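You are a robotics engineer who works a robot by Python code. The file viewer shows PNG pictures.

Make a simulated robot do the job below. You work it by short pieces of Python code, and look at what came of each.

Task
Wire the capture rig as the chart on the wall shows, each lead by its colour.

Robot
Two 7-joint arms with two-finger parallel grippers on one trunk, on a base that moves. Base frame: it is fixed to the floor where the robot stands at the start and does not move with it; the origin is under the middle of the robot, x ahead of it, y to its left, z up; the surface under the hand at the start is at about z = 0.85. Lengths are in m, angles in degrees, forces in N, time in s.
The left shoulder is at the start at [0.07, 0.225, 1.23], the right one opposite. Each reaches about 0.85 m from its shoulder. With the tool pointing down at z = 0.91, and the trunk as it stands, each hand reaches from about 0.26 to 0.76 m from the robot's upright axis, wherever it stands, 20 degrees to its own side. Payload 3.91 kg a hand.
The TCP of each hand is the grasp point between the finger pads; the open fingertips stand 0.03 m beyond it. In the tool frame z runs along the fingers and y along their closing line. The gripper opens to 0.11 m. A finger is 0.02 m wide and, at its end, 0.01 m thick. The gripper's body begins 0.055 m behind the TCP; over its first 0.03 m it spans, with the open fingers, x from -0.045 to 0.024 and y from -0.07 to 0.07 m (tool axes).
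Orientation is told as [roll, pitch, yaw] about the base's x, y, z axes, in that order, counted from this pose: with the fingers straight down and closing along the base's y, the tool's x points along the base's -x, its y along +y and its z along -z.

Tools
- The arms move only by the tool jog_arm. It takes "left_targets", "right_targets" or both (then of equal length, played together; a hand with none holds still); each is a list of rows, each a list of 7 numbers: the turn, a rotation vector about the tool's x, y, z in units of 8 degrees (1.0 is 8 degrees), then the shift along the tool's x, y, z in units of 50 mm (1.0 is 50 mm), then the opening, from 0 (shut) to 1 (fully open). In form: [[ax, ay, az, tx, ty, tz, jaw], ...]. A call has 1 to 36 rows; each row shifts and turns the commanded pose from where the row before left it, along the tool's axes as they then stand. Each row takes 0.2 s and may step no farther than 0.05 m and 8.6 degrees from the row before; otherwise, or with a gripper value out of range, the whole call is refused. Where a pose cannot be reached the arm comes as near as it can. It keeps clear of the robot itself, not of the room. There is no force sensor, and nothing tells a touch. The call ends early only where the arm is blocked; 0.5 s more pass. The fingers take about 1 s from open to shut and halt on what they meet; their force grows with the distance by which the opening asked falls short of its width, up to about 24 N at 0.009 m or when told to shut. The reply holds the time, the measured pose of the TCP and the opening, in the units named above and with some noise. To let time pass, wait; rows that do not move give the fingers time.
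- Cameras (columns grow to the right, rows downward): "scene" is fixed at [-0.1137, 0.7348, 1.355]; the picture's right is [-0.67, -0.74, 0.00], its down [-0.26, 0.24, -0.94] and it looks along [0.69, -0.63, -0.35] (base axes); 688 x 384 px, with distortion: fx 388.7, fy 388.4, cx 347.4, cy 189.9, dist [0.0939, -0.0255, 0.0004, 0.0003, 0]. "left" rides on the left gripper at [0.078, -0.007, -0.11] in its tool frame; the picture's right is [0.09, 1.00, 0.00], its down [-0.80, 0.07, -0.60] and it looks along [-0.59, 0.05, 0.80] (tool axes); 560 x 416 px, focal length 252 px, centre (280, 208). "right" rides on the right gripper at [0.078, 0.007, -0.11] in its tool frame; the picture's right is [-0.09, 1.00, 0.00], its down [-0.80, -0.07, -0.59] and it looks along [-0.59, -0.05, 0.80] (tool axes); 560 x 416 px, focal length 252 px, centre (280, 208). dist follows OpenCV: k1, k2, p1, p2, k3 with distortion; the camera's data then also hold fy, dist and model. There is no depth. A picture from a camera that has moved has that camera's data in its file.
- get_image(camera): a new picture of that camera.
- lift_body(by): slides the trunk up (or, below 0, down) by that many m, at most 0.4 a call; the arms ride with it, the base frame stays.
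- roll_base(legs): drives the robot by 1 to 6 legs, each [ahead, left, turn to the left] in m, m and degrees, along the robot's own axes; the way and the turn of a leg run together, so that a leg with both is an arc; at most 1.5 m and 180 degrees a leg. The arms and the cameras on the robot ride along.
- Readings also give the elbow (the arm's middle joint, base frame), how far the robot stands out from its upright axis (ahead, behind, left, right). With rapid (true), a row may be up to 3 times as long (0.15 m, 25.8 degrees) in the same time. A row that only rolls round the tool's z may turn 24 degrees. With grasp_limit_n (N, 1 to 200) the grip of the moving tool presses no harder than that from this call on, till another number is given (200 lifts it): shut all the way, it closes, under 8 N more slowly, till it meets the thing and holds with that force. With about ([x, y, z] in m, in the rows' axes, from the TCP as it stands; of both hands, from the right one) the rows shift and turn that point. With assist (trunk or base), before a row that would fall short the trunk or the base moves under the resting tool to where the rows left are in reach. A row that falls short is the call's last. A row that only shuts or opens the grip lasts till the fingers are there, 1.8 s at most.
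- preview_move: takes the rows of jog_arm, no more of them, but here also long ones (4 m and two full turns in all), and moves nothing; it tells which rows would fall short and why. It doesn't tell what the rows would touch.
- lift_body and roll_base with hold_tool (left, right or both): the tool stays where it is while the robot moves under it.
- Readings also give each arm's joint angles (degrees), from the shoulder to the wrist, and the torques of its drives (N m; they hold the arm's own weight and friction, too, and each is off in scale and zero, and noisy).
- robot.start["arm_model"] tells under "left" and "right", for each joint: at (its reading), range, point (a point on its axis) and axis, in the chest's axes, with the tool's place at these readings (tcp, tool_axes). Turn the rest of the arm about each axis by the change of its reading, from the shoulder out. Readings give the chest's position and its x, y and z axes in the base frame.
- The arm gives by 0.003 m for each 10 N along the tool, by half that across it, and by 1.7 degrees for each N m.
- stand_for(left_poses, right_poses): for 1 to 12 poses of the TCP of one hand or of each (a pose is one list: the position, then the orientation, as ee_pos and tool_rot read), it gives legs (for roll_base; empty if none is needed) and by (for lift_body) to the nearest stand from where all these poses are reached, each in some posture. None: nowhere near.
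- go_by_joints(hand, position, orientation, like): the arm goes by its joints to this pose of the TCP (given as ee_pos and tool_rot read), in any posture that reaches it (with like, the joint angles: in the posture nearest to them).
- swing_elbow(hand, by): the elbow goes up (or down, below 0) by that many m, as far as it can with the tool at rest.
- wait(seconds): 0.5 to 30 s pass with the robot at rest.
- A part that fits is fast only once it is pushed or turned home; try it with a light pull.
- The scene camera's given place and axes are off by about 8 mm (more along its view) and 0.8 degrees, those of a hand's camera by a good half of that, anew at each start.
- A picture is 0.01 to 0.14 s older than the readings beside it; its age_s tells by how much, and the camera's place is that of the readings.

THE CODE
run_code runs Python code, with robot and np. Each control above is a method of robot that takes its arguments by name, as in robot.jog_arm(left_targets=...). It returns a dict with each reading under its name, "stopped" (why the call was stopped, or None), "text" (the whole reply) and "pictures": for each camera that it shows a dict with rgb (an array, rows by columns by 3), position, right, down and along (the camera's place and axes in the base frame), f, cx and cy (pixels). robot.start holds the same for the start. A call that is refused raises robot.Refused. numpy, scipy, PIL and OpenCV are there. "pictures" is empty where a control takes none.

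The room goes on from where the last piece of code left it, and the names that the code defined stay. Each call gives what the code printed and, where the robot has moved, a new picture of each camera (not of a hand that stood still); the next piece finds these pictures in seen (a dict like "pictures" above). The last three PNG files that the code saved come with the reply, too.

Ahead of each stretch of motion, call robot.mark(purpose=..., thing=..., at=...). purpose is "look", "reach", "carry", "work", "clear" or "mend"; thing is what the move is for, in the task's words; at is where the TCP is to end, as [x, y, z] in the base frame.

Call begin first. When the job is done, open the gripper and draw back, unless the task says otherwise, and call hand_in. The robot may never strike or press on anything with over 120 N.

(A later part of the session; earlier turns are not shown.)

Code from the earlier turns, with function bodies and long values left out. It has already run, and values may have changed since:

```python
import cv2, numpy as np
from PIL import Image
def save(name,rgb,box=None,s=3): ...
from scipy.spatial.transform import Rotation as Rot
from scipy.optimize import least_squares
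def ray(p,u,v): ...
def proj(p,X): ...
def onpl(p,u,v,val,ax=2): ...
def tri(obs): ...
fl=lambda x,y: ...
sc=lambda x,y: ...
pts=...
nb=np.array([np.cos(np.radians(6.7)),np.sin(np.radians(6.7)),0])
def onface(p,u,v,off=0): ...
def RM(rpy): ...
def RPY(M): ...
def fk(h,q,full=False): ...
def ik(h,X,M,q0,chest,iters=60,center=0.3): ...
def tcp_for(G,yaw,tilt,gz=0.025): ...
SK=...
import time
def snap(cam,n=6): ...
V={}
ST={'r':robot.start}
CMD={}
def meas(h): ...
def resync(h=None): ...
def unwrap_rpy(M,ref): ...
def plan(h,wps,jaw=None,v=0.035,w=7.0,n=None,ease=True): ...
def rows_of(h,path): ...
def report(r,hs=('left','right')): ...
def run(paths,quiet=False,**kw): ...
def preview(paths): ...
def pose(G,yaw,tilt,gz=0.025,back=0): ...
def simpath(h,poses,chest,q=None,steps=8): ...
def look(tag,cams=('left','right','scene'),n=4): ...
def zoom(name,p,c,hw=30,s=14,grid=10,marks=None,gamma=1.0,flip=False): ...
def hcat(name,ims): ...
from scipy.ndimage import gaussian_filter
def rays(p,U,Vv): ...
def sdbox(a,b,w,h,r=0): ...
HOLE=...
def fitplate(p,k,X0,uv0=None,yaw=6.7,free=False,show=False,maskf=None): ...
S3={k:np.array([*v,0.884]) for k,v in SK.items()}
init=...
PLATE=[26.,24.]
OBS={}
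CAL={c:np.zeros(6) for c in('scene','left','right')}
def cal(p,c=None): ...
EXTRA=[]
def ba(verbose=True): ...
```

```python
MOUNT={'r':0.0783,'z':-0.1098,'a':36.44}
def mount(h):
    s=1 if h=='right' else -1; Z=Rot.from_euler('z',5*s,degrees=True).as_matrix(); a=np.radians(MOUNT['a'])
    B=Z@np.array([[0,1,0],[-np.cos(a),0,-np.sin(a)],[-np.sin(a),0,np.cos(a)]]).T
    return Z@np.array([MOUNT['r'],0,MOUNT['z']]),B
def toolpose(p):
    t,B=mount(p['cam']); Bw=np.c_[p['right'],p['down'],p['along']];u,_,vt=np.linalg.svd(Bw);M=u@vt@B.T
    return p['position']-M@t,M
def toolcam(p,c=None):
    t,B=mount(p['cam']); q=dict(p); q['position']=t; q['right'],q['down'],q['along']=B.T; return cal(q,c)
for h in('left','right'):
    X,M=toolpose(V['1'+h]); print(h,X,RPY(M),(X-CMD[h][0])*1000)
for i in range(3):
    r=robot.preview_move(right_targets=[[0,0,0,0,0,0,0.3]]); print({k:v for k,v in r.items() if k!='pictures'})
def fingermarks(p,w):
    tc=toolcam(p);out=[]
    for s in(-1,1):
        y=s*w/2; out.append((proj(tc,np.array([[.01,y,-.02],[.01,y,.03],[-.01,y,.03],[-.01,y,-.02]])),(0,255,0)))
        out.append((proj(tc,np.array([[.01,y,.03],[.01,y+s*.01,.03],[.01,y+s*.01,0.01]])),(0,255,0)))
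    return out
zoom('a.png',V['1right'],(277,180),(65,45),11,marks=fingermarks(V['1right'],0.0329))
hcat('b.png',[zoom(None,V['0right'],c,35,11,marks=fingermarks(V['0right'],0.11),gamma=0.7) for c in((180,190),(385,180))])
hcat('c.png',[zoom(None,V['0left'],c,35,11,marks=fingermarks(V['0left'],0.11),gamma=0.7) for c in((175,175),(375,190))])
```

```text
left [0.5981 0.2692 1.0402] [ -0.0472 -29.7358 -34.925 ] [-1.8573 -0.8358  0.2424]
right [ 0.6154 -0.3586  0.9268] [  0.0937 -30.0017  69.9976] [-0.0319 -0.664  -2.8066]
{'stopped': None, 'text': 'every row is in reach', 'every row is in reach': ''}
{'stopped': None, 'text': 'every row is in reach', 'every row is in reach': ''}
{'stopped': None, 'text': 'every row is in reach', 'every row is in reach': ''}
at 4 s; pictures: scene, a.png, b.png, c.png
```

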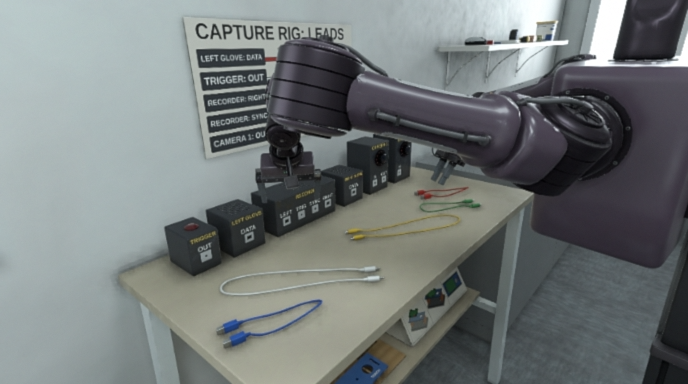

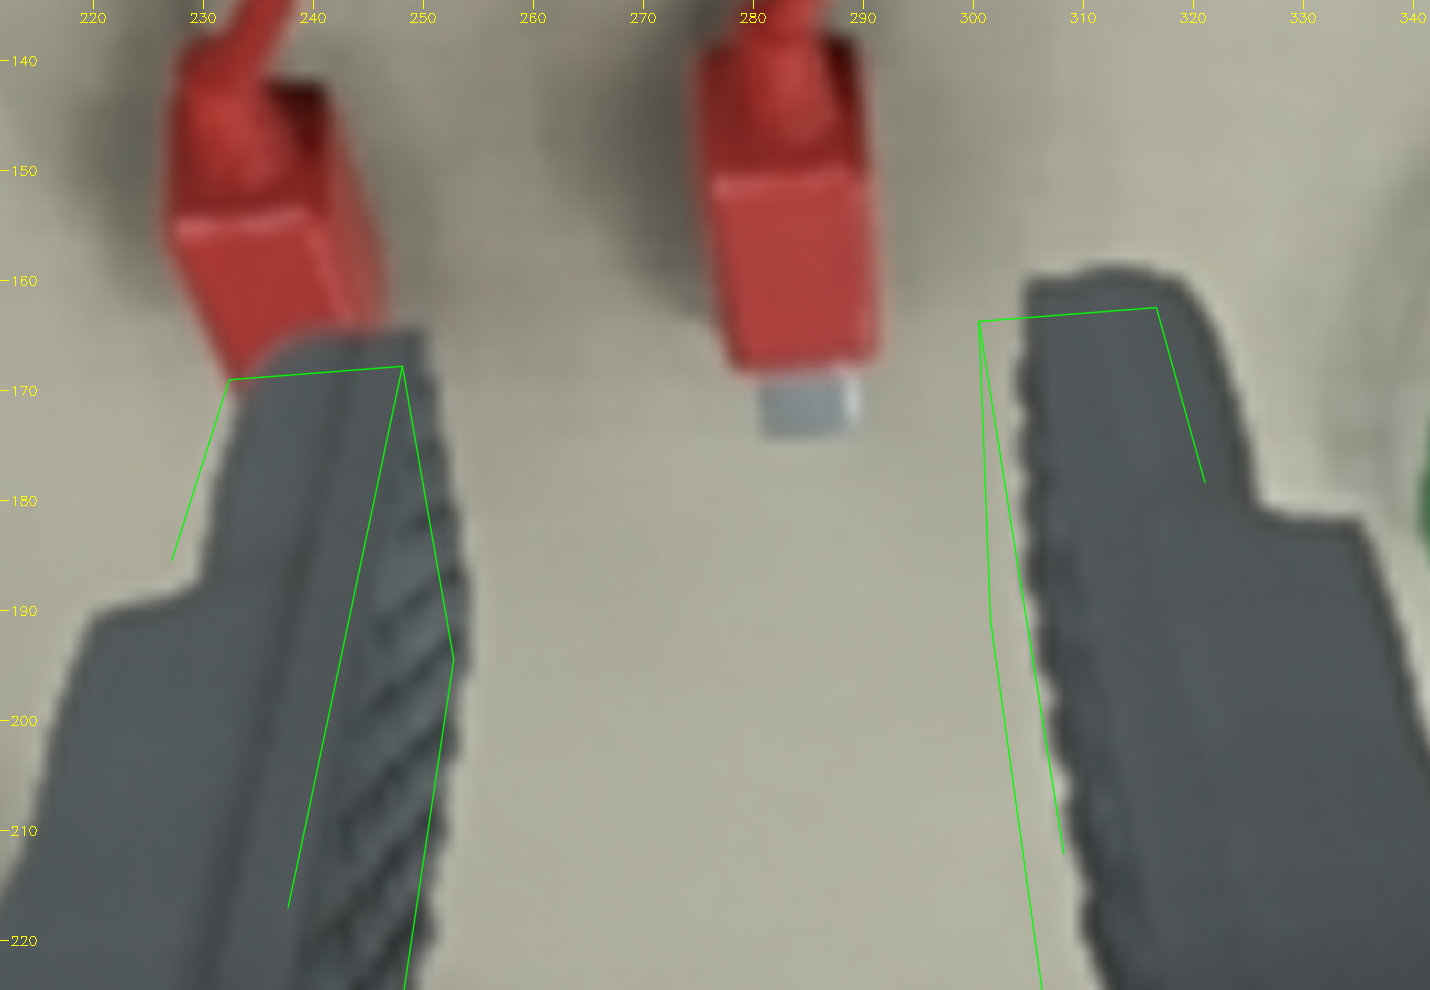

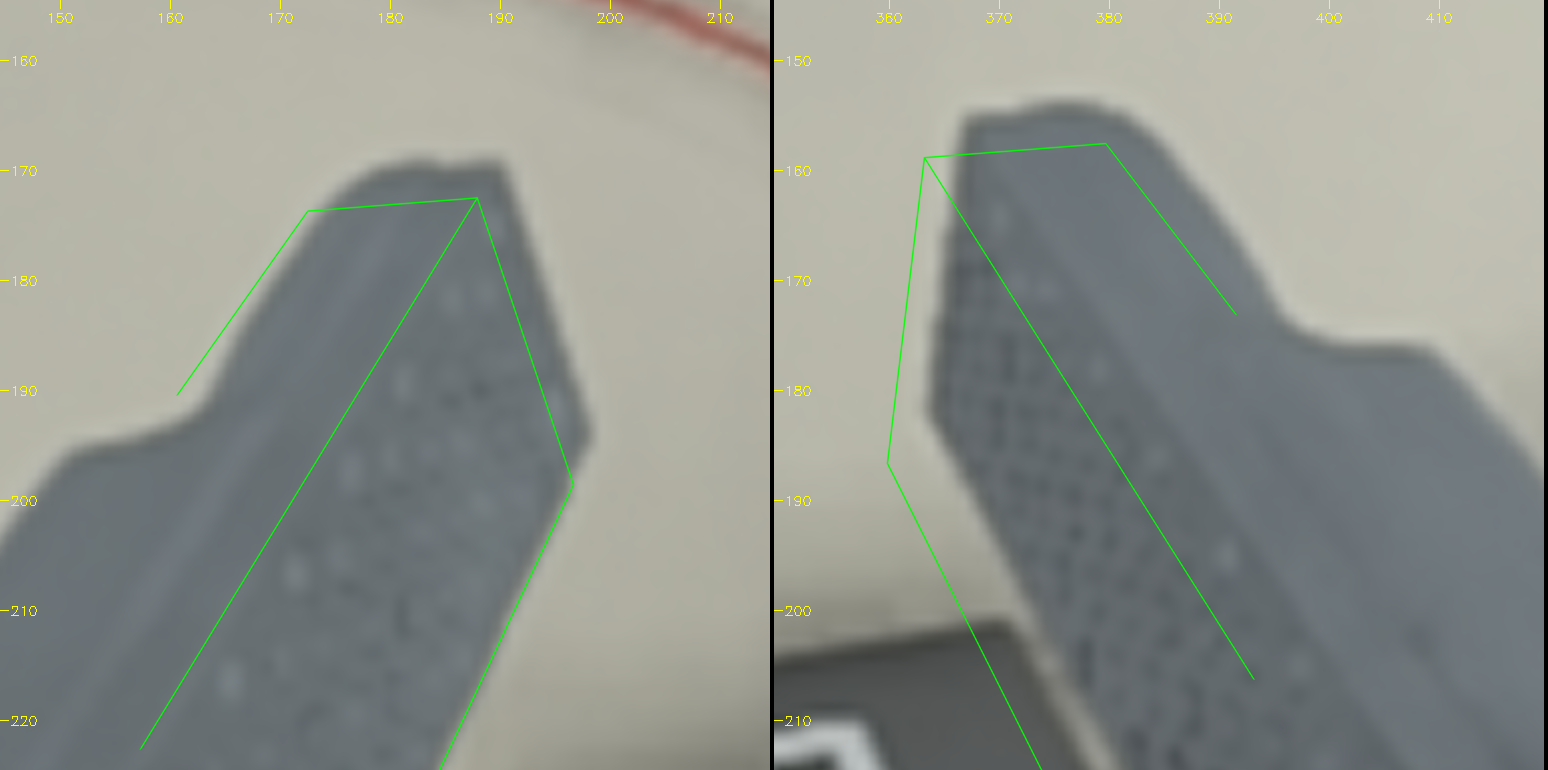

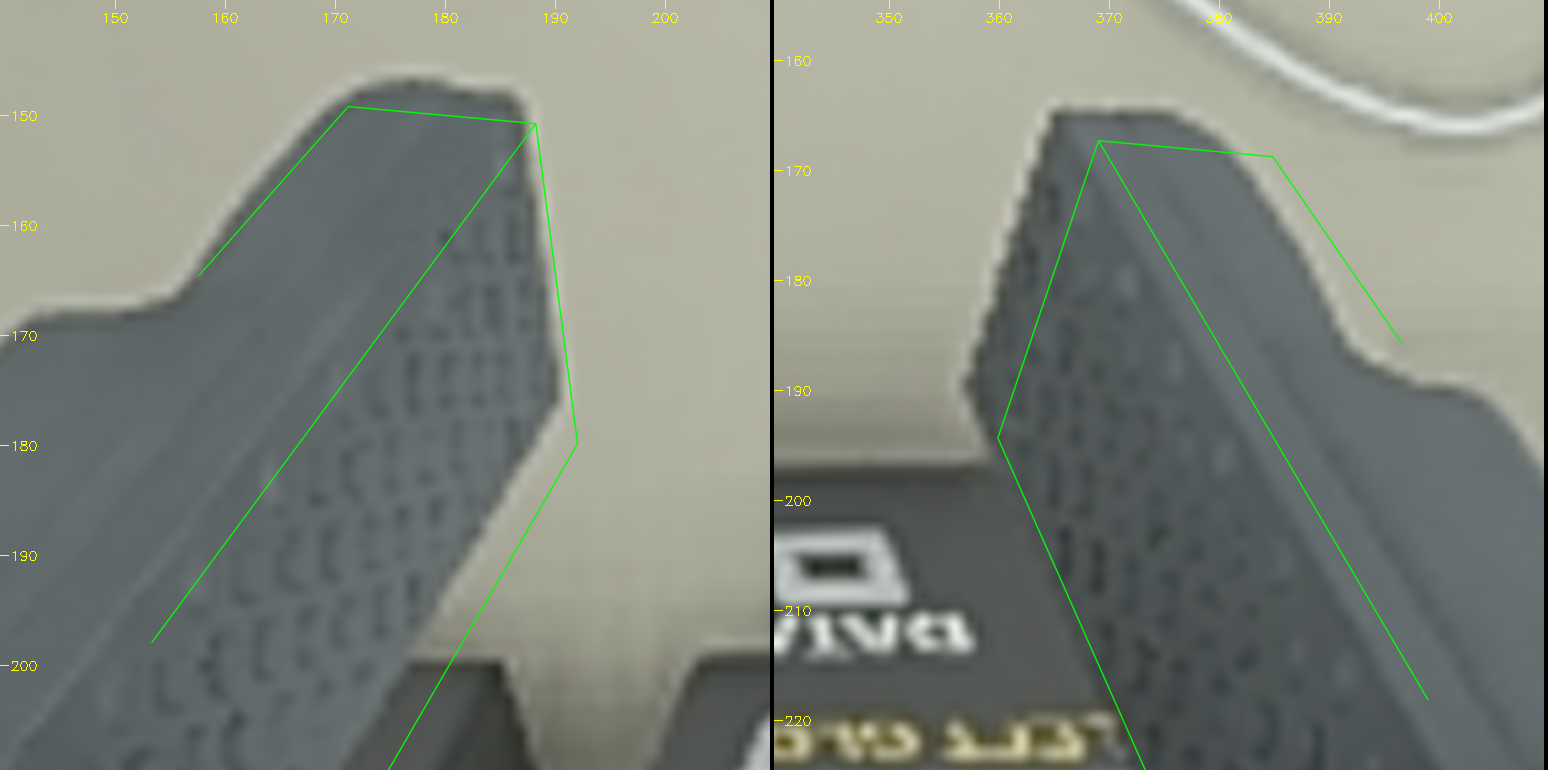

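```python
FOBS=[('right',0.11,-1,1,(190.3,169.0)),('right',0.11,-1,-1,(198.6,194)),('right',0.11,1,1,(366.6,155)),('right',0.11,1,-1,(363.1,182)),('right',0.0329,-1,1,(250.3,164.2)),('right',0.0329,1,1,(304.7,160)),
('left',0.11,-1,1,(187,148)),('left',0.11,-1,-1,(190.6,175.8)),('left',0.11,1,1,(364.8,164.5)),('left',0.11,1,-1,(356.6,189.5))]
FG=np.array([0.01,0.03,0.0])
def ba(verbose=True):
    keys=sorted({k for v,k in OBS}); cams=['scene','left','right']; sk=[k for k in keys if k in SK]
    def unpack(z): return {c:z[6*i:6*i+6] for i,c in enumerate(cams)},{k:z[21+3*i:24+3*i] for i,k in enumerate(keys)},z[18:21]
    def res(z,det=False):
        C,Xs,fg=unpack(z);out=[];cv={v:cal(V[v],C[V[v]['cam']]) for v in {v for v,k in OBS}};D={}
        for (v,k),(u,s) in OBS.items():
            e=proj(cv[v],Xs[k])-u;out+=list(e/s);D[v,k]=e
        tc={h:toolcam(V['0'+h],C[h]) for h in('left','right')}
        for i,(h,w,sy,sx,u) in enumerate(FOBS):
            e=proj(tc[h],[sx*fg[0],sy*(w/2+fg[2]),fg[1]])-u;out+=list(e/0.5);D[h,i]=e
        out+=list((fg-[0.01,0.03,0])/[0.001,0.003,0.0004])
        for c in cams:
            sp,sr=(0.007,0.010) if c=='scene' else (0.003,0.006)
            out+=list(C[c][:3]/sp)+list(C[c][3:]/sr)
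        for k in keys: out+=list((Xs[k]-S3[k])/0.1)
        A=np.array([Xs[k] for k in sk]); out+=list((A[:,2]-A[:,2].mean())/0.0002)
        out+=list((A[:,0]-np.polyval(np.polyfit(A[:,1],A[:,0],1),A[:,1]))/0.0005)
        return D if det else np.array(out)
    z0=np.r_[np.concatenate([CAL[c] for c in cams]),FG,np.concatenate([S3[k] for k in keys])]
    o=least_squares(res,z0,x_scale=0.001,loss='soft_l1',f_scale=2);C,Xs,fg=unpack(o.x);CAL.update(C);S3.update(Xs);FG[:]=fg
    sd=np.sqrt(np.diag(np.linalg.inv(o.jac.T@o.jac)));Cs,Ss,fs=unpack(sd);D=res(o.x,True)
    if verbose:
        for c in cams: print(c,(C[c][:3]*1000).round(1),np.degrees(C[c][3:]).round(2),'sd',(Cs[c][:3]*1000).round(1),np.degrees(Cs[c][3:]).round(2))
        print('finger',fg,fs)
        for k in keys: print(k,Xs[k],(Ss[k]*1000).round(1),'d',round(Xs[k]@nb,4))
    print('rms',np.sqrt(np.mean(np.array([e for k,e in D.items() if k[0] in V])**2)).round(3),'big',{k:e.round(2) for k,e in D.items() if abs(e).max()>0.4})
for k in OBS: OBS[k]=(OBS[k][0],0.07)
ba()
A=np.array([S3[k] for k in SK]);print('row yaw',np.degrees(-np.arctan(np.polyfit(A[:,1],A[:,0],1)[0])))
hcat('a.png',[zoom(None,V['0right'],(238,158),24,16),zoom(None,V['0left'],(482,84),24,16)])
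hcat('b.png',[zoom(None,V['0scene'],(424,194),16,22),zoom(None,V['0scene'],(234,334),22,18)])
```

```text
scene [-2.  -1.4  5.1] [-0.08  0.06  0.48] sd [3.2 5.3 2.1] [0.24 0.15 0.26]
left [ 3.6  2.8 -1.5] [ 0.01 -0.28 -0.8 ] sd [0.2 0.7 0.7] [0.06 0.05 0.07]
right [-1.2  0.8 -4.4] [ 0.3   0.76 -0.15] sd [0.2 0.6 0.5] [0.05 0.06 0.07]
finger [0.0096 0.0323 0.0008] [0.0001 0.001  0.0002]
c1i [ 0.7885 -0.2144  0.8881] [0.3 0.4 0.5] d 0.7581
c1o [ 0.7952 -0.2682  0.888 ] [0.3 0.4 0.5] d 0.7585
c2i [ 0.807  -0.368   0.8883] [0.5 0.4 0.5] d 0.7586
lg [0.724  0.3173 0.8885] [0.7 0.4 0.5] d 0.7561
rg [ 0.7743 -0.0979  0.8881] [0.2 0.4 0.5] d 0.7576
rl [0.7389 0.1931 0.8883] [0.4 0.4 0.5] d 0.7564
rr [0.7587 0.027  0.8883] [0.3 0.4 0.5] d 0.7567
rs [0.7524 0.0821 0.8882] [0.3 0.4 0.5] d 0.7569
rt [0.7458 0.1377 0.8882] [0.4 0.4 0.5] d 0.7568
to [0.7105 0.4353 0.8882] [0.8 0.5 0.5] d 0.7564
rms 0.05 big {('right', 0): array([ 0.53, -0.49]), ('right', 2): array([-0.45,  0.35]), ('right', 3): array([-0.52,  0.01]), ('left', 8): array([0.51, 0.34]), ('left', 9): array([0.29, 0.97])}
row yaw 6.891289118948761
at 4 s; pictures: a.png, b.png
```

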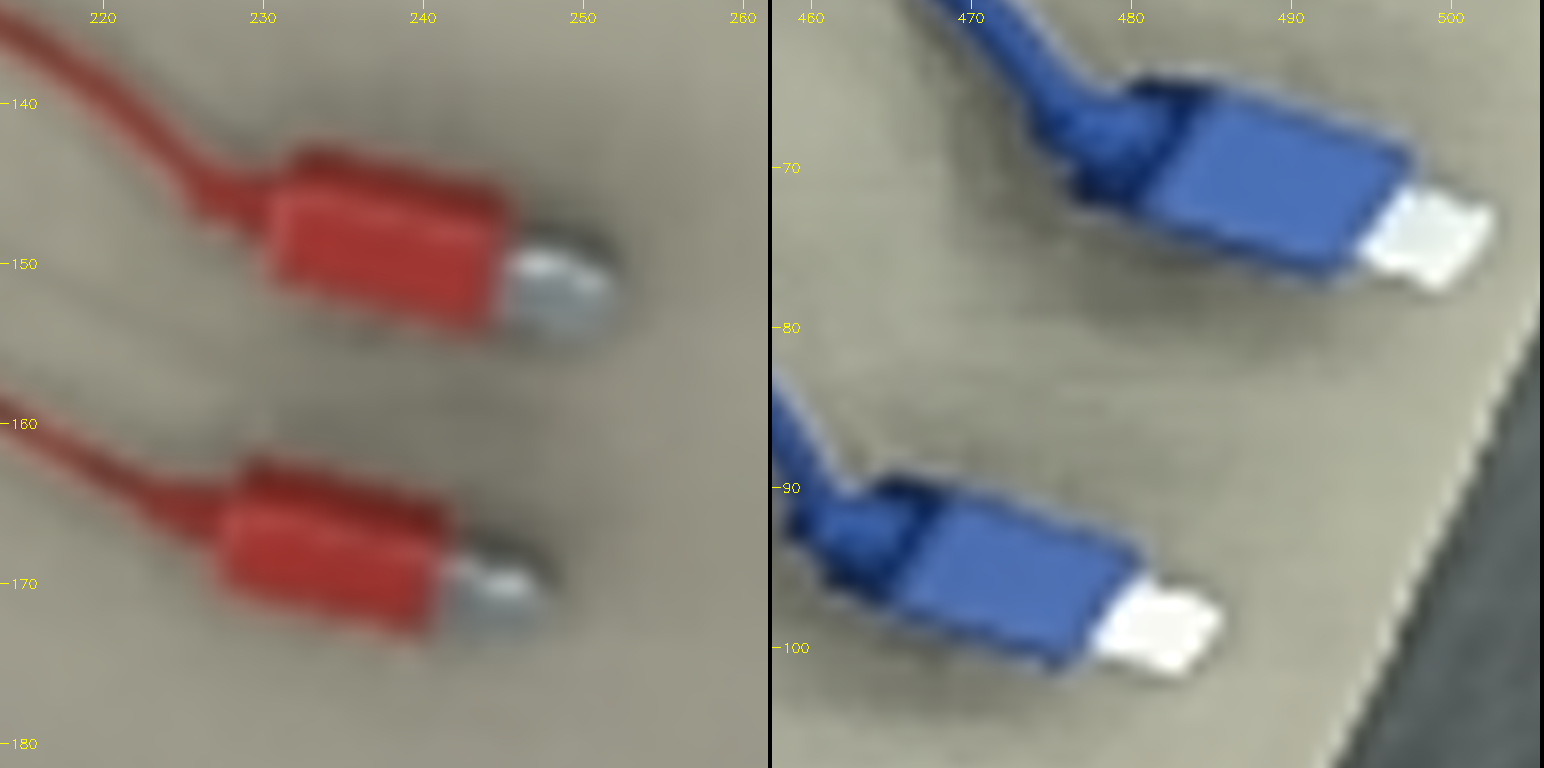

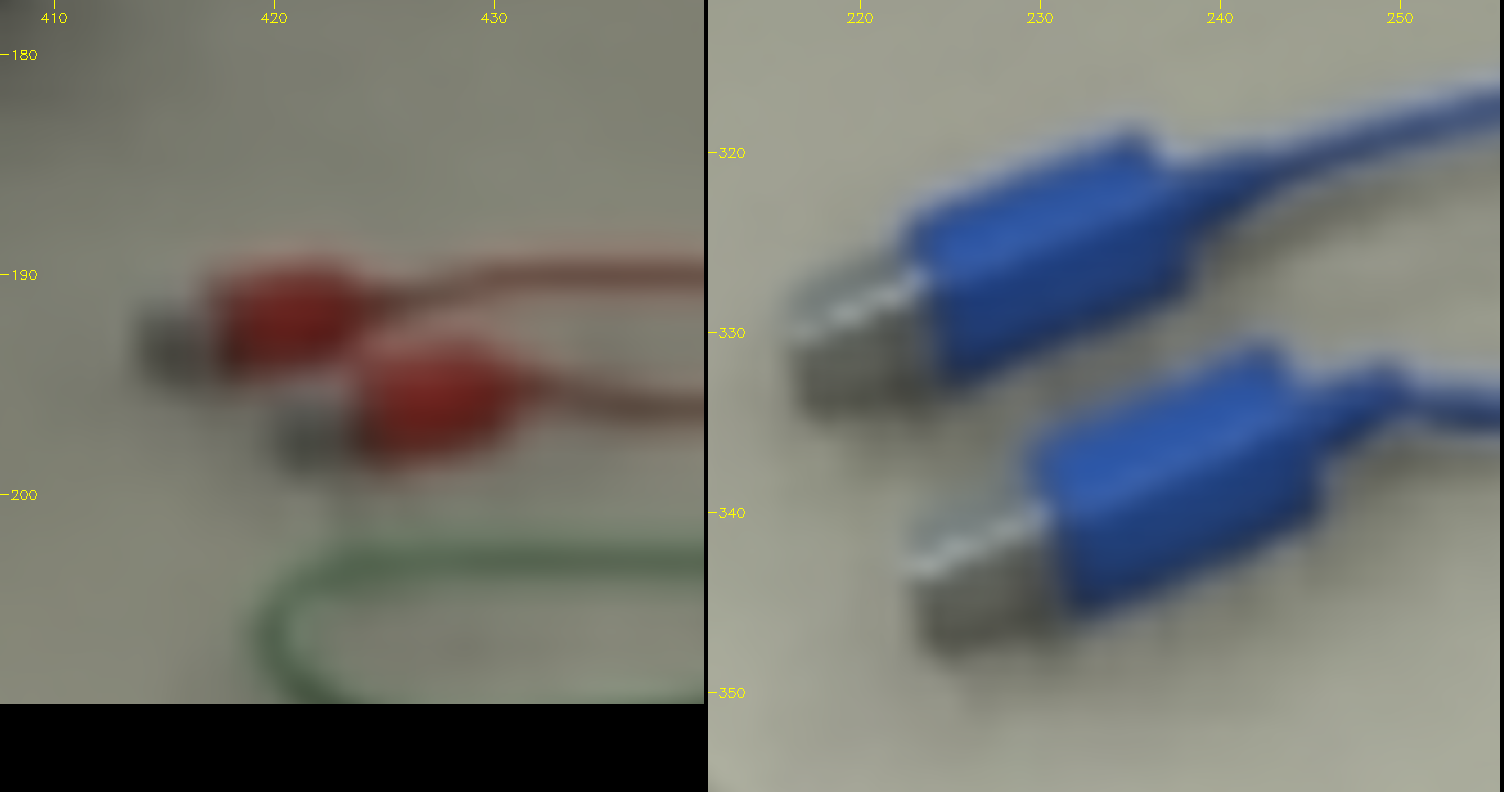

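```python
# plug frame: origin = centre of the body's front face, x = pointing direction, z up. shape in mm
def prisms(sh):
    def sec(kind,w,h,r=0.8):
        if kind=='c': a=np.arange(20)*np.pi/10; return np.c_[np.cos(a)*w/2,np.sin(a)*w/2],np.arange(20)
        return np.array([[w/2,-h/2+r],[w/2,h/2-r],[w/2-r,h/2],[-w/2+r,h/2],[-w/2,h/2-r],[-w/2,-h/2+r],[-w/2+r,-h/2],[w/2-r,-h/2]]),np.arange(8)
    k=sh['kind']
    return [(-sh['L']-sh['bl'],-sh['L'],sec('c',sh['bd']*0.8,0)[0],sec('c',sh['bd'],0)[0]),(-sh['L'],0,*[sec(k,sh['w'],sh['h'])[0]]*2),(0,sh['ml'],*[sec(k,sh['mw'],sh['mh'],0.4)[0]]*2)]
def faces(sh,X,Rm,campos):
    c=Rm.T@(campos-X)*1000; P=prisms(sh); out=[]
    order=sorted(range(3),key=lambda i:-max(P[i][0]-c[0],c[0]-P[i][1],0))
    for i in order:
        a,b,s0,s1=P[i];n=len(s0);A=np.c_[np.full(n,a),s0];B=np.c_[np.full(n,b),s1]
        if c[0]<a: out.append(((i,'r'),A))
        if c[0]>b: out.append(((i,'f'),B))
        for j in range(n):
            k=(j+1)%n;q=np.array([A[j],A[k],B[k],B[j]]);nn=np.cross(q[1]-q[0],q[3]-q[0])
            if nn@(c-q[0])>0: out.append(((i,j//2 if n==20 else j),q))
    return [(k,X+q@Rm.T/1000) for k,q in out]
def PR(e): return Rot.from_euler('xyz',e,degrees=True).as_matrix()
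class PV:
    def __init__(s,p,sh,X,Rm,band=3.5,blur=None,mask=None):
        s.p=p; F=faces(sh,X,Rm,p['position']); uv=np.vstack([proj(p,q) for k,q in F])
        H,W=p['avg'].shape[:2]; m=int(band+4)
        s.x0,s.y0=np.maximum(np.floor(uv.min(0)).astype(int)-m,0); s.x1,s.y1=np.minimum(np.ceil(uv.max(0)).astype(int)+m,[W,H])
        s.ss=8 if max(s.x1-s.x0,s.y1-s.y0)<50 else 5; s.blur=blur if blur is not None else {'left':0.25,'right':0.55,'scene':0.6}[p['cam']]
        lab,keys=s.lab(F); sil=cv2.resize((lab>0).astype(np.float32),(s.x1-s.x0,s.y1-s.y0),interpolation=cv2.INTER_AREA)>0.3
        s.m=cv2.distanceTransform((~sil).astype(np.uint8),cv2.DIST_L2,3)<=band
        if mask is not None: s.m&=mask[s.y0:s.y1,s.x0:s.x1]
        s.I=p['avg'][s.y0:s.y1,s.x0:s.x1][s.m]; yy,xx=np.nonzero(s.m); g=7.
        Bs=np.array([np.maximum(0,1-abs(xx-a)/g)*np.maximum(0,1-abs(yy-b)/g) for a in np.arange(0,xx.max()+g,g) for b in np.arange(0,yy.max()+g,g)]).T
        s.B=Bs[:,Bs.sum(0)>0.3]
    def lab(s,F):
        lab=np.zeros(((s.y1-s.y0)*s.ss,(s.x1-s.x0)*s.ss),np.uint8); keys={}
        yy,xx=np.mgrid[:lab.shape[0],:lab.shape[1]]
        for k,q in F:
            uv=(proj(s.p,q)-[s.x0,s.y0]+.5)*s.ss-.5; i=keys.setdefault(k,len(keys)+1)
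            a=np.maximum(np.floor(uv.min(0)).astype(int),0);b=np.ceil(uv.max(0)).astype(int)+1
            X,Y=xx[a[1]:b[1],a[0]:b[0]],yy[a[1]:b[1],a[0]:b[0]]
            if X.size==0: continue
            u2=np.roll(uv,-1,0); sg=np.sign(np.sum(uv[:,0]*u2[:,1]-u2[:,0]*uv[:,1])); ins=np.ones(X.shape,bool)
            for p0,p1 in zip(uv,u2): ins&=sg*((p1[0]-p0[0])*(Y-p0[1])-(p1[1]-p0[1])*(X-p0[0]))>=0
            lab[a[1]:b[1],a[0]:b[0]][ins]=i
        return lab,keys
    def res(s,sh,X,Rm):
        lab,keys=s.lab(faces(sh,X,Rm,s.p['position'])); cols=[]
        for i in range(len(keys)+1):
            m=cv2.resize(cv2.GaussianBlur((lab==i).astype(np.float32),(0,0),s.blur*s.ss),(s.x1-s.x0,s.y1-s.y0),interpolation=cv2.INTER_AREA)[s.m]; cols.append(m)
        ks=list(keys); part=[sum((cols[1+j] for j,k in enumerate(ks) if k[0]==i),np.zeros(len(s.I))) for i in range(3)]
        G=np.c_[cols[0],np.array(part).T,np.array(cols[1:]).T,s.B*cols[0][:,None]]
        lam=np.r_[[1e-4]*4,[0.15]*len(ks),[0.15]*s.B.shape[1]]
        c=np.linalg.solve(G.T@G+np.diag(lam),G.T@s.I); e=G@c-s.I
        mu=e.mean(1,keepdims=True); e=(e-mu)*1.5+mu*0.8
        return (e/np.sqrt(np.sqrt(1+(e/15)**2))).ravel()
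def lm(f,z,step,iters=12,verbose=False):
    z=np.array(z,float);step=np.array(step,float);lam=1e-2;r=f(z)
    for it in range(iters):
        J=np.array([(f(z+np.eye(len(z))[i]*step[i])-f(z-np.eye(len(z))[i]*step[i]))/2 for i in range(len(z))]).T
        H=J.T@J;ok=False
        for t in range(6):
            d=-np.linalg.solve(H+lam*np.diag(np.diag(H))+1e-9*np.eye(len(z)),J.T@r);r2=f(z+d*step)
            if r2@r2<r@r: ok=True;break
            lam*=5
        if not ok:break
        gain=1-(r2@r2)/(r@r);z=z+d*step;r=r2;lam/=4
        if gain<5e-4:break
    sd=np.sqrt(np.diag(np.linalg.pinv(H))*(r@r)/len(r))*step*2
    return z,sd,np.sqrt(np.mean(r**2))
def fitplug(ps,sh,X,e,free=('x','y','z','roll','pitch','yaw'),masks=None,rounds=2,prior=None,frame=None):
    sh=dict(sh);X=np.array(X,float);e=np.array(e,float);F=np.eye(3) if frame is None else frame
    names=['x','y','z','roll','pitch','yaw']
    def un(z):
        s=dict(sh);v=np.r_[X*1000,e]
        for n,a in zip(free,z):
            if n in names:v[names.index(n)]=a
            else:s[n]=a
        return s,v[:3]/1000,v[3:]
    z=[np.r_[X*1000,e][names.index(n)] if n in names else sh[n] for n in free]
    st=[1.0 if n in names[3:] else 0.2 for n in free]
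    for rd in range(rounds):
        s,x,ee=un(z);pv=[PV(p,s,x,F@PR(ee),mask=masks[i] if masks else None) for i,p in enumerate(ps)]
        def f(z):
            s,x,ee=un(z);return np.concatenate([v.res(s,x,F@PR(ee)) for v in pv]+([20*np.array(prior(s,x,ee))] if prior else []))
        z,sd,rms=lm(f,z,st)
    print('fit',' '.join(f'{n}={a:.2f}({b:.2f})' for n,a,b in zip(free,z,sd)),'rms',round(rms,2))
    return un(z)
def plugmarks(p,sh,X,Rm):
    out=[]
    for k,q in faces(sh,X,Rm,p['position']):
        if k[0]==0 and k[1]!='r':continue
        if sh['kind']=='c' and k[1] not in('r','f'): continue
        out.append((proj(p,np.vstack([q,q[:1]])),(0,255,255)))
    if sh['kind']=='c':
        for a,b,s0,s1 in prisms(sh)[1:]:
            uv=proj(p,X+np.vstack([np.c_[np.full(20,a),s0],np.c_[np.full(20,b),s1]])@Rm.T/1000).astype(np.float32);h=cv2.convexHull(uv)[:,0]
            out.append((np.vstack([h,h[:1]]),(255,0,255)))
    return out
def showplug(name,ps,sh,X,Rm,size=500):
    ims=[]
    for p in ps:
        uv=np.vstack([proj(p,q) for k,q in faces(sh,X,Rm,p['position'])]);hw=int(np.ptp(uv,axis=0).max()/2+8)
        ims.append(zoom(None,p,(uv.min(0)+uv.max(0))/2,hw,max(3,size//(2*hw)),marks=plugmarks(p,sh,X,Rm)))
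    hcat(name,ims)
print(tri([(cal(V['0right']),244.5,151),(cal(V['1right']),284.5,163),(cal(V['1left']),53,174)]))
SH={'red':dict(kind='b',L=26,w=12.5,h=16,ml=12,mw=8,mh=12,bl=10,bd=8)}
ps=[cal(V[v]) for v in('0right','1right','1left','0left')]
X0=tri([(cal(V['0right']),244.5,150),(cal(V['1right']),284.5,163),(cal(V['1left']),53,174)])[0]
t0=time.time()
sh,X,e=fitplug(ps,SH['red'],X0,[0,0,73],free=('x','y','z','roll','pitch','yaw','L','w','h','ml','mw','mh','bl','bd'))
print(time.time()-t0)
showplug('a.png',ps,sh,X,PR(e))
```

```text
(array([ 0.6336, -0.2969,  0.8572]), [array([-0.1, -0.8]), array([-0.1,  0. ]), array([0.7, 0.5])])
fit x=633.88(0.05) y=-296.03(0.07) z=855.48(0.06) roll=0.80(0.42) pitch=-0.33(0.21) yaw=69.96(0.14) L=25.46(0.12) w=11.80(0.08) h=12.52(0.10) ml=11.85(0.21) mw=7.79(0.17) mh=11.69(0.20) bl=10.17(0.18) bd=7.80(0.16) rms 6.77
38.68749952316284
at 4 s; pictures: a.png
```

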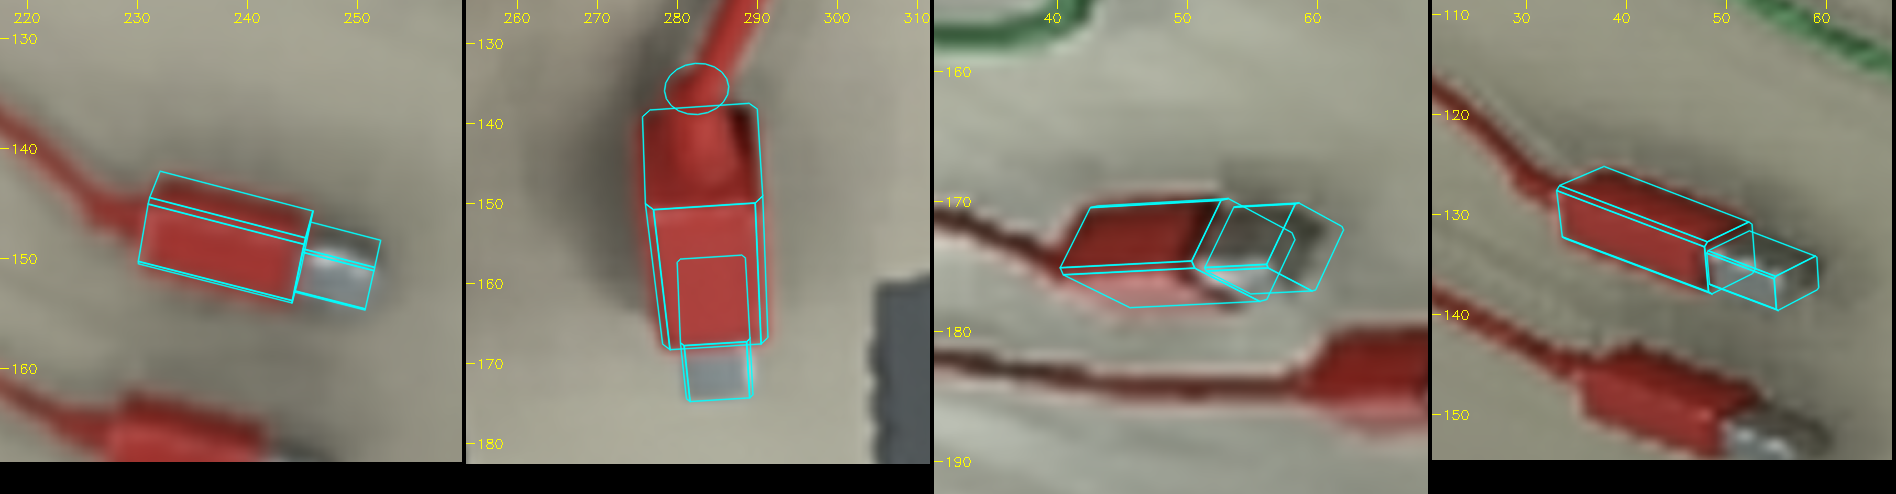

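```python
sh['mh']=8
sh2,X2,e2=fitplug(ps[:3],sh,X,e,free=('z','h','ml','mw','mh'))
showplug('a.png',ps,sh2,X2,PR(e2))
pb=[cal(V['0scene']),cal(V['0left'])]
X0=tri([(pb[0],231,340.5),(pb[1],494.5,72)]);print(X0)
shb,Xb,eb=fitplug(pb,sh2,X0[0],[0,0,80],free=('x','y','z','pitch','yaw','L','w','h','ml','mw','mh'))
showplug('b.png',pb,shb,Xb,PR(eb),700)
hcat('c.png',[zoom(None,V['1left'],(60,178),(24,14),30,gamma=0.8)])
```

```text
fit z=855.58(0.04) h=12.39(0.09) ml=10.94(0.24) mw=7.47(0.17) mh=12.23(0.19) rms 6.7
(array([0.4437, 0.5095, 0.8603]), [array([0.1, 0.1]), array([0.1, 0.1])])
fit x=444.87(0.06) y=509.72(0.11) z=857.11(0.12) pitch=1.39(0.36) yaw=81.30(0.17) L=25.29(0.13) w=12.10(0.11) h=12.12(0.19) ml=13.37(0.21) mw=6.43(0.20) mh=9.18(0.41) rms 6.15
at 4 s; pictures: a.png, b.png, c.png
```

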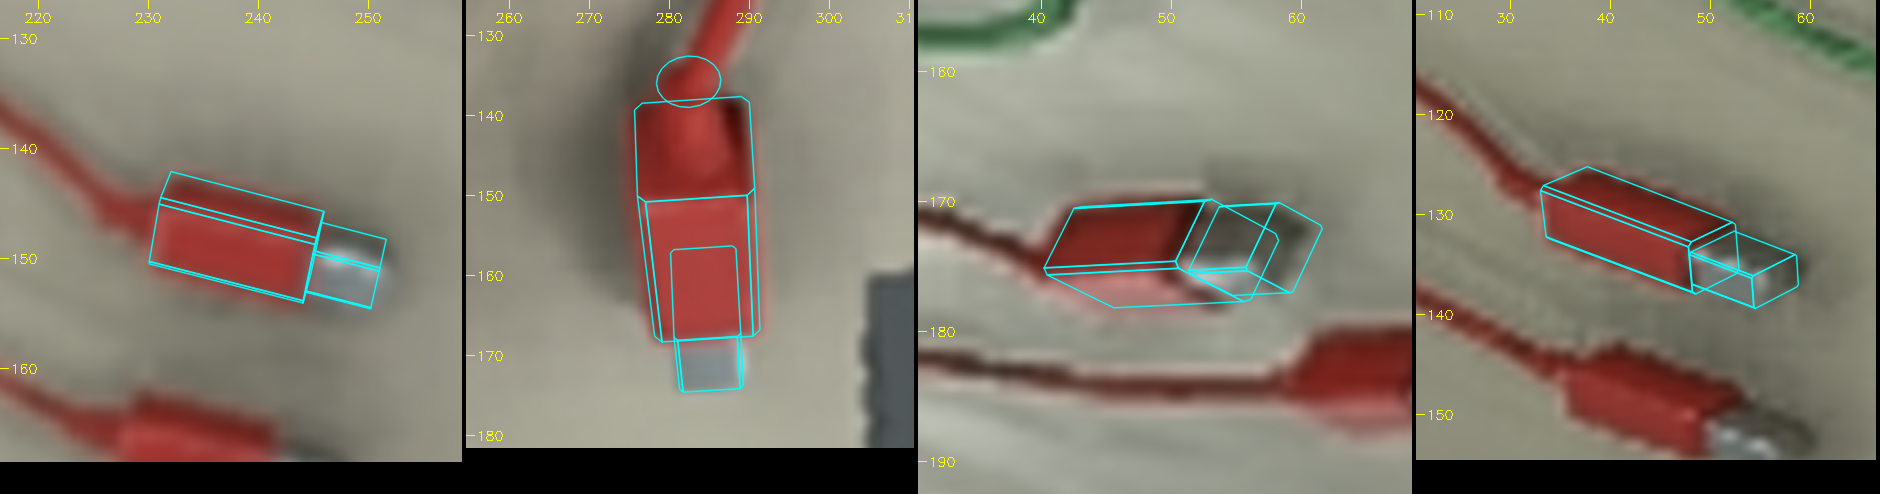

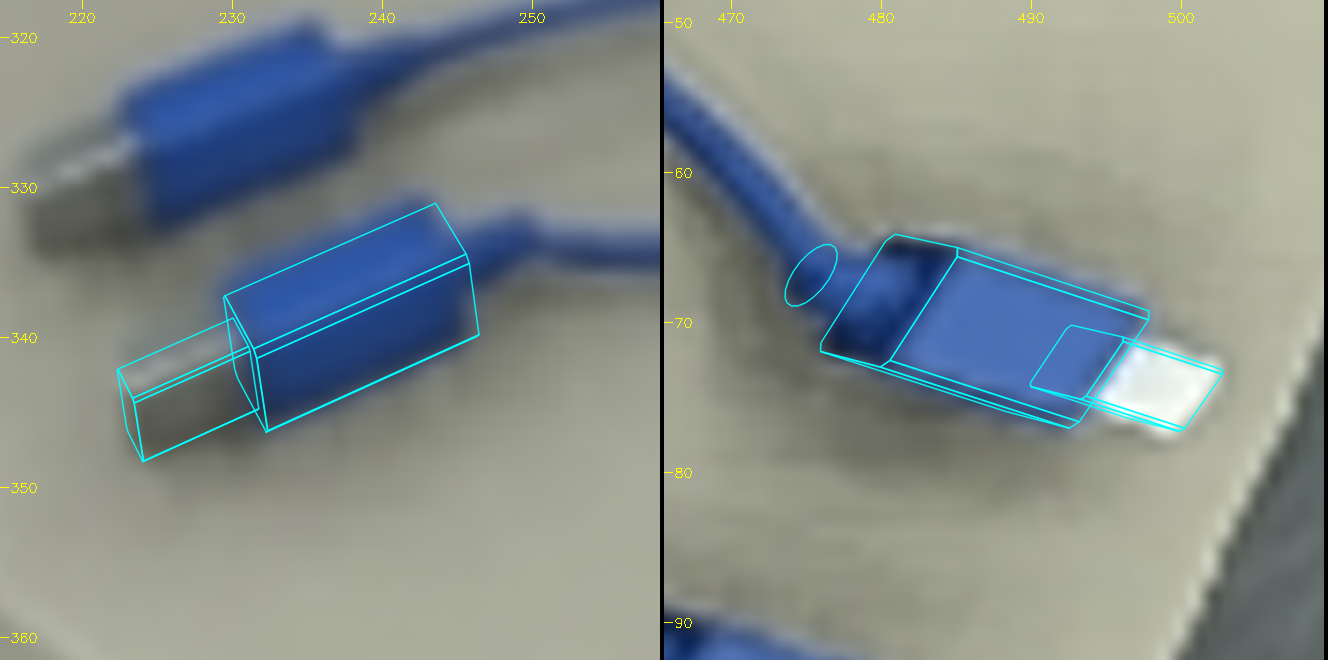

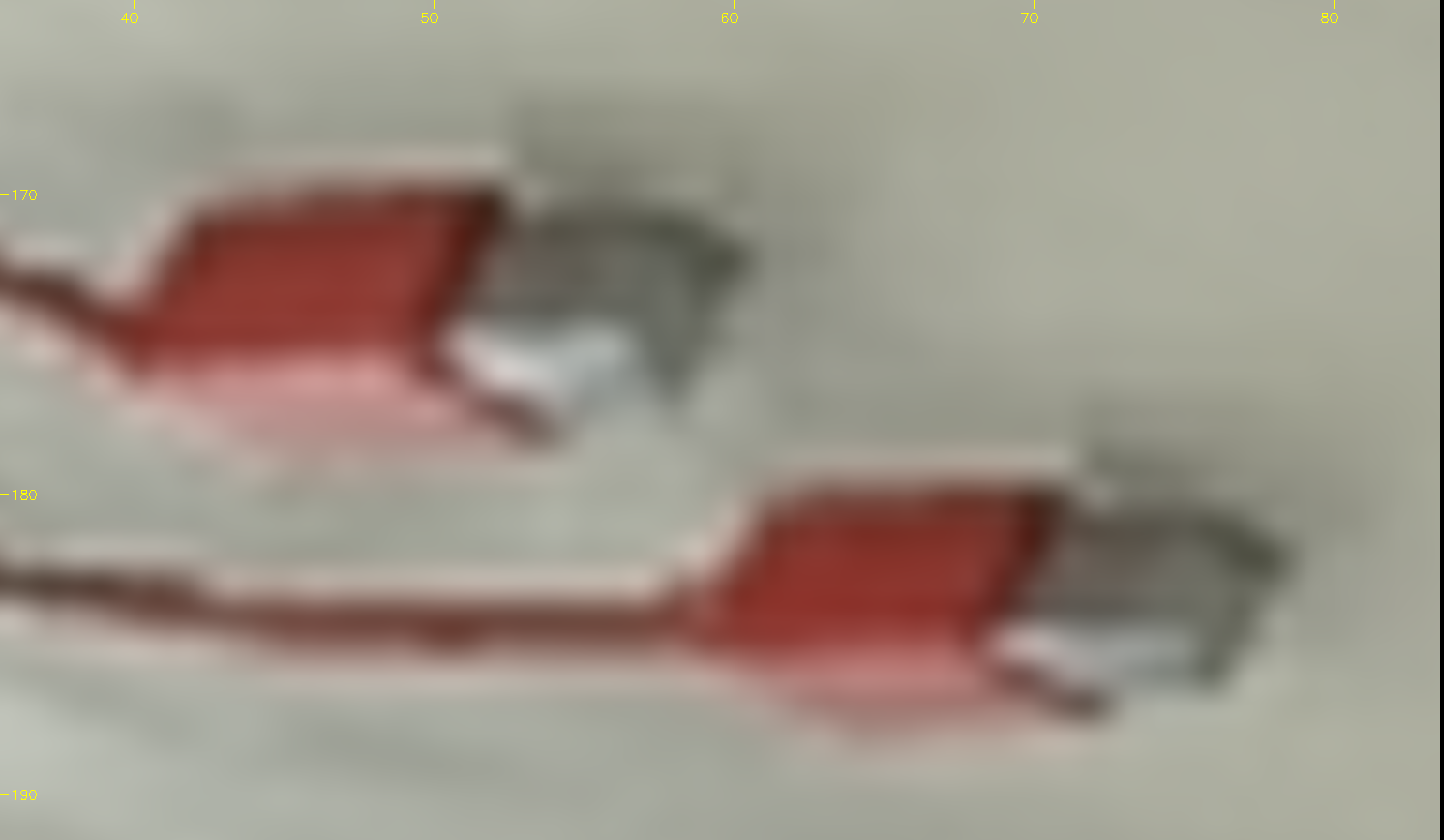

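```python
pL=snap('left',16);pR=snap('right',16)
def gain(p,lo,hi):
    q=dict(p);q['avg']=(p['avg']-lo)/(hi-lo)*255;return q
hcat('a.png',[zoom(None,gain(pL,0,70),(383,112),16,24),zoom(None,gain(pL,0,70),(289,150),16,24)])
hcat('b.png',[zoom(None,gain(pR,90,200),(285,168),14,26),zoom(None,gain(V['0right'],60,200),(246,151),14,26)])
hcat('c.png',[zoom(None,gain(V['0scene'],30,170),(226,338),16,26),zoom(None,gain(V['0left'],30,230),(50,140),16,26)])
```

```text
at 4 s; pictures: a.png, b.png, c.png
```

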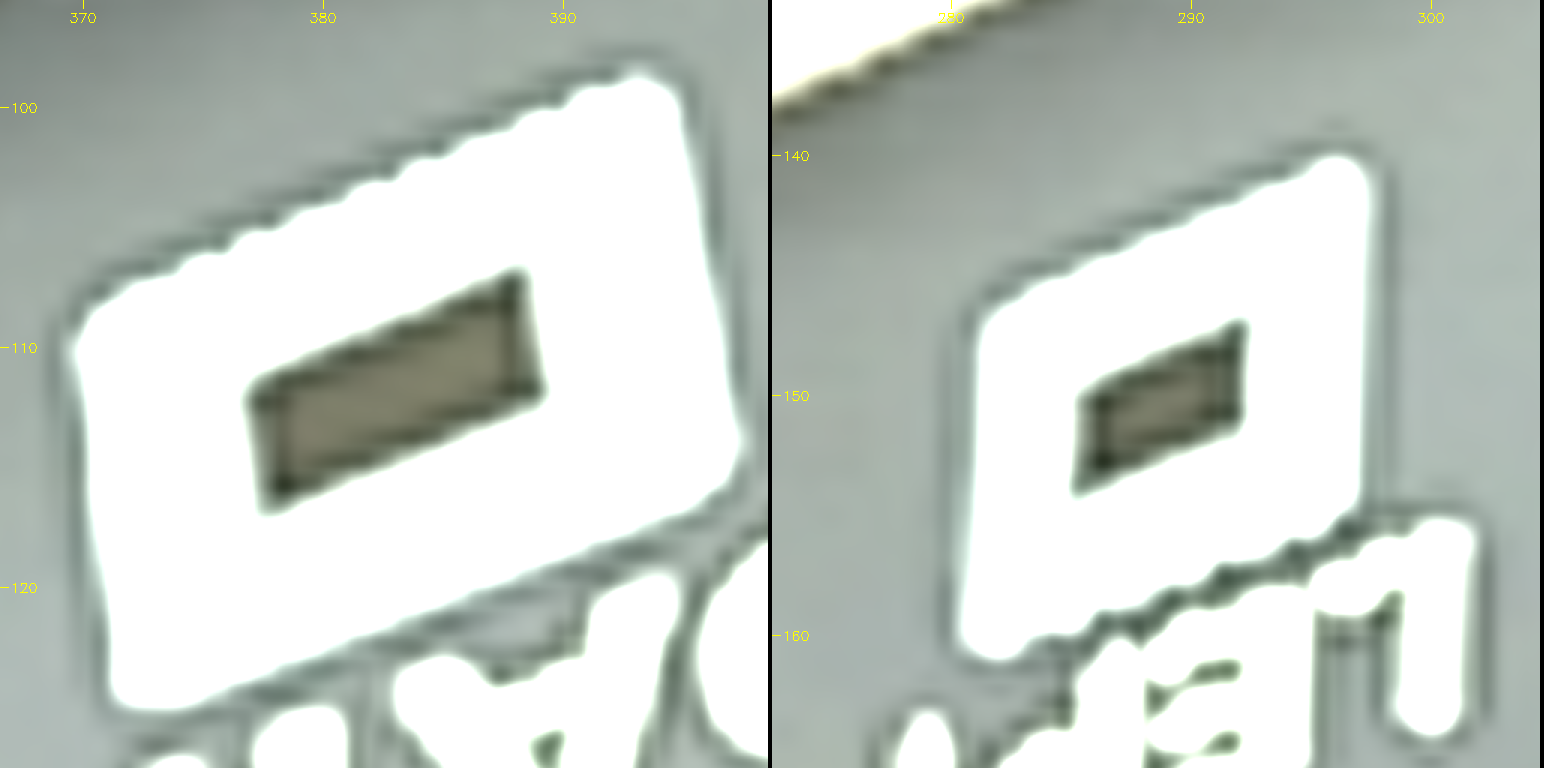

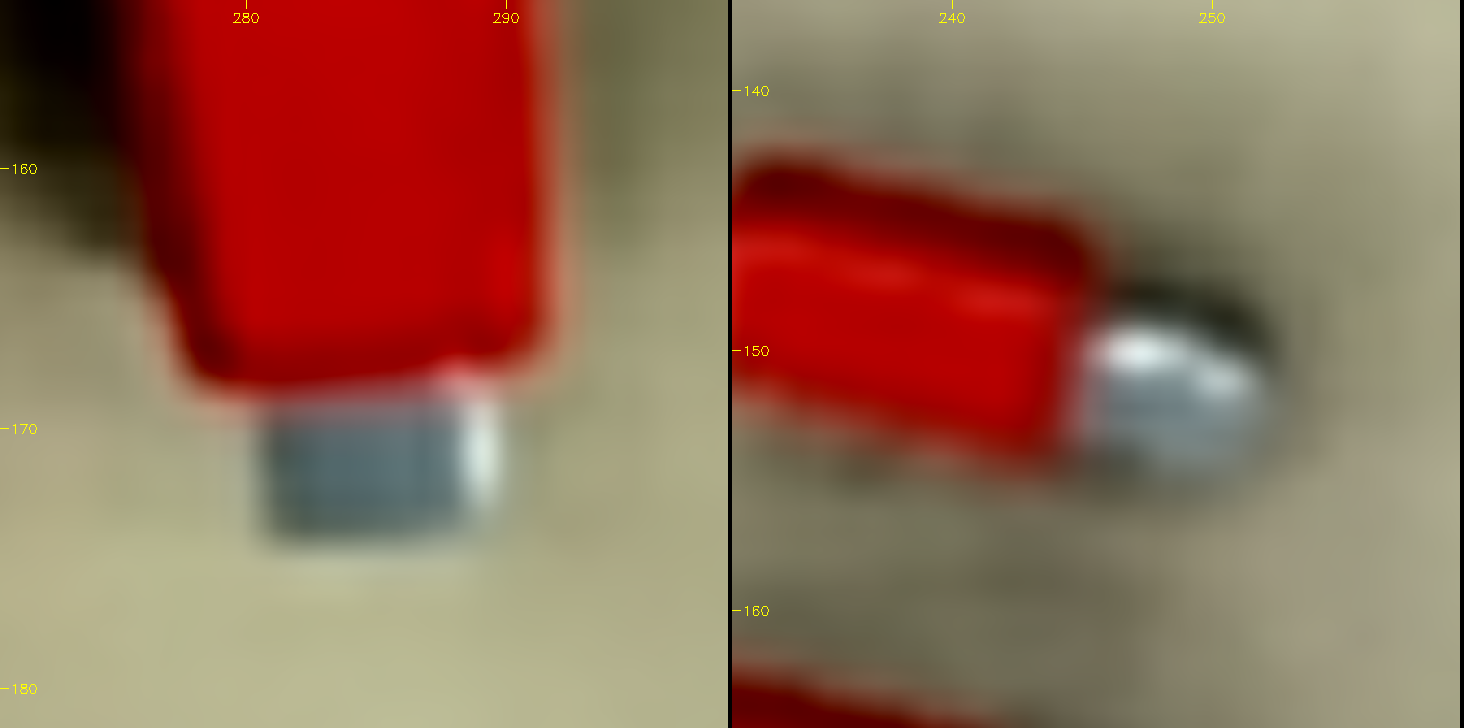

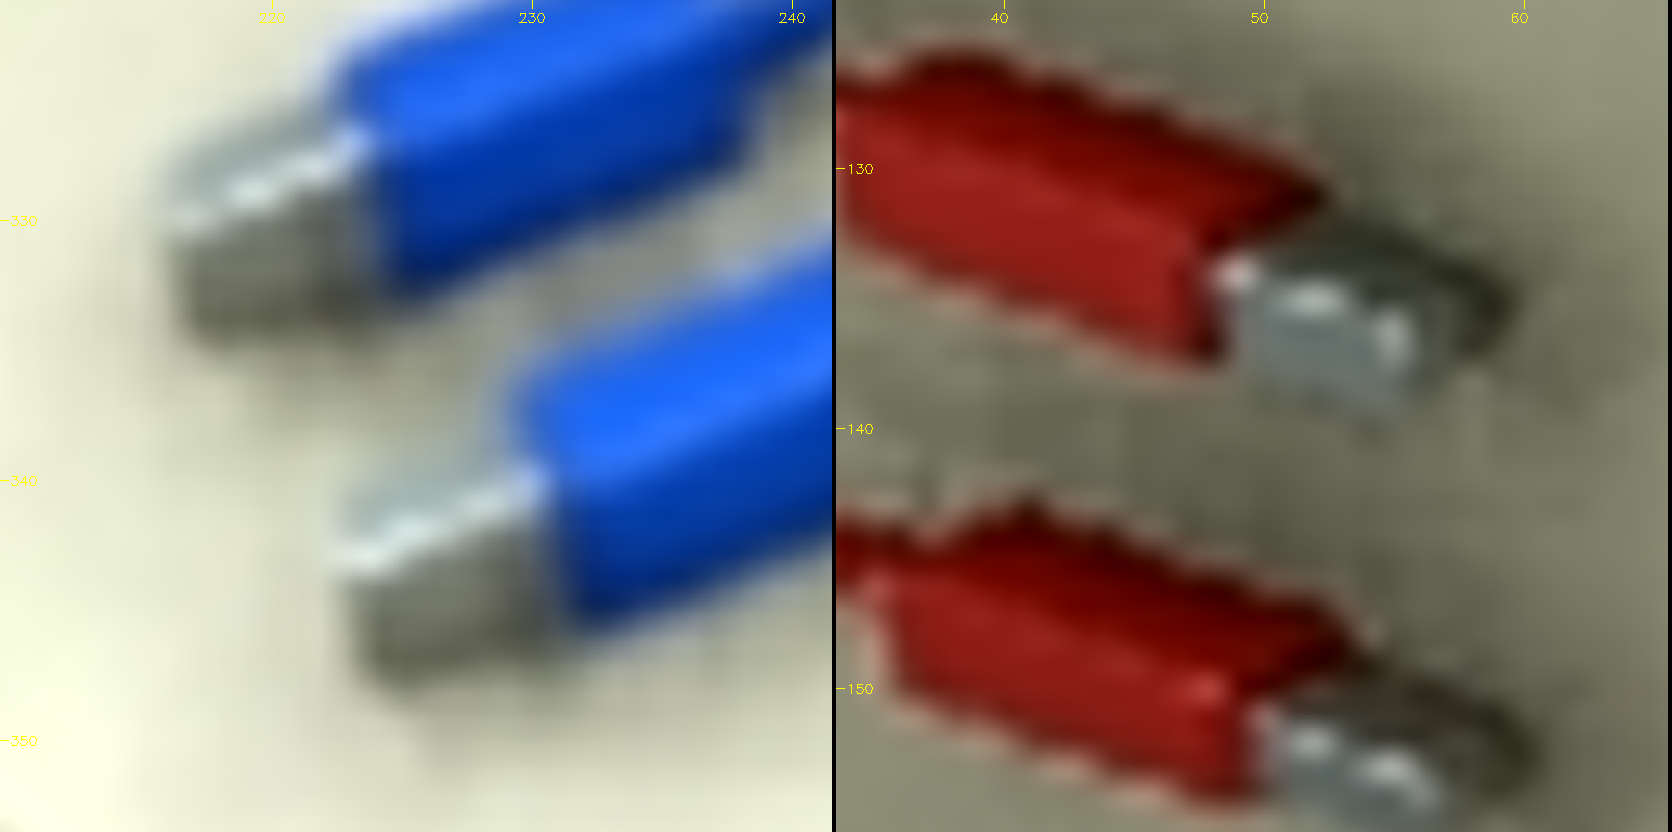

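```python
ZT=0.8497
def sync(h,p=None):
    p=p or robot.get_image(camera=h)['pictures'][h]; p=dict(p); p['cam']=h; X,M=toolpose(p)
    d=(X-CMD[h][0])*1000; CMD[h]=(X,M); return d.round(1)
def look(tag,cams=('left','right','scene'),n=4):
    for c in cams:
        p=snap(c,n); V[tag+c]=p
        if c!='scene':
            p['X'],p['M']=toolpose(p); p['cmd']=CMD[c]; p['read']=meas(c); p['w']=ST['r'][c+'_grip_width']
            print(c,'true',p['X'],RPY(p['M']).round(2),'true-cmd',((p['X']-CMD[c][0])*1000).round(1),'read-true',((p['read'][0]-p['X'])*1000).round(1))
def grasp_pose(Xf,yaw,tilt,gap=0.001,setback=0.0033,zt=None):
    t=np.radians(tilt);f=np.array([np.cos(np.radians(yaw)),np.sin(np.radians(yaw)),0])
    X=np.array(Xf,float)-f*(0.033*np.sin(t)+0.01*np.cos(t)+setback); X[2]=(zt or ZT)+gap+0.033*np.cos(t)+0.01*np.sin(t)
    return X,[0,-tilt,yaw]
print(sync('right'),sync('left'))
R2=(X2.copy(),e2.copy())
G,eg=grasp_pose(X2,70,30);print(G)
robot.mark(purpose='reach',thing='red lead, first plug',at=G.tolist())
r=run({'right':plan('right',[(G,eg,0.26)],v=0.018)})
look('2',('right',))
p=cal(V['2right'])
hcat('a.png',[zoom(None,p,(278,170),(45,40),10,marks=plugmarks(p,sh2,X2,PR(e2))),zoom(None,p,(278,170),(45,40),10)])
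```

```text
[-0.  -0.7 -2.8] [-1.9 -0.8  0.2]
[ 0.6241 -0.3228  0.8843]
right [ 0.6252 -0.3212  0.887 ] [0.3, -29.8, 69.8] w 0.0289 meas-cmd mm [1.1 1.6 2.7] deg [-0.1   0.31 -0.05] q [94.7, 45.5, -124.4, 60.8, -40.0, 39.4, 50.0]
right true [ 0.6247 -0.3221  0.8873] [  0.4  -30.    69.92] true-cmd [0.6 0.7 3. ] read-true [ 0.5  0.9 -0.3]
at 5 s; pictures: scene, right, a.png
```

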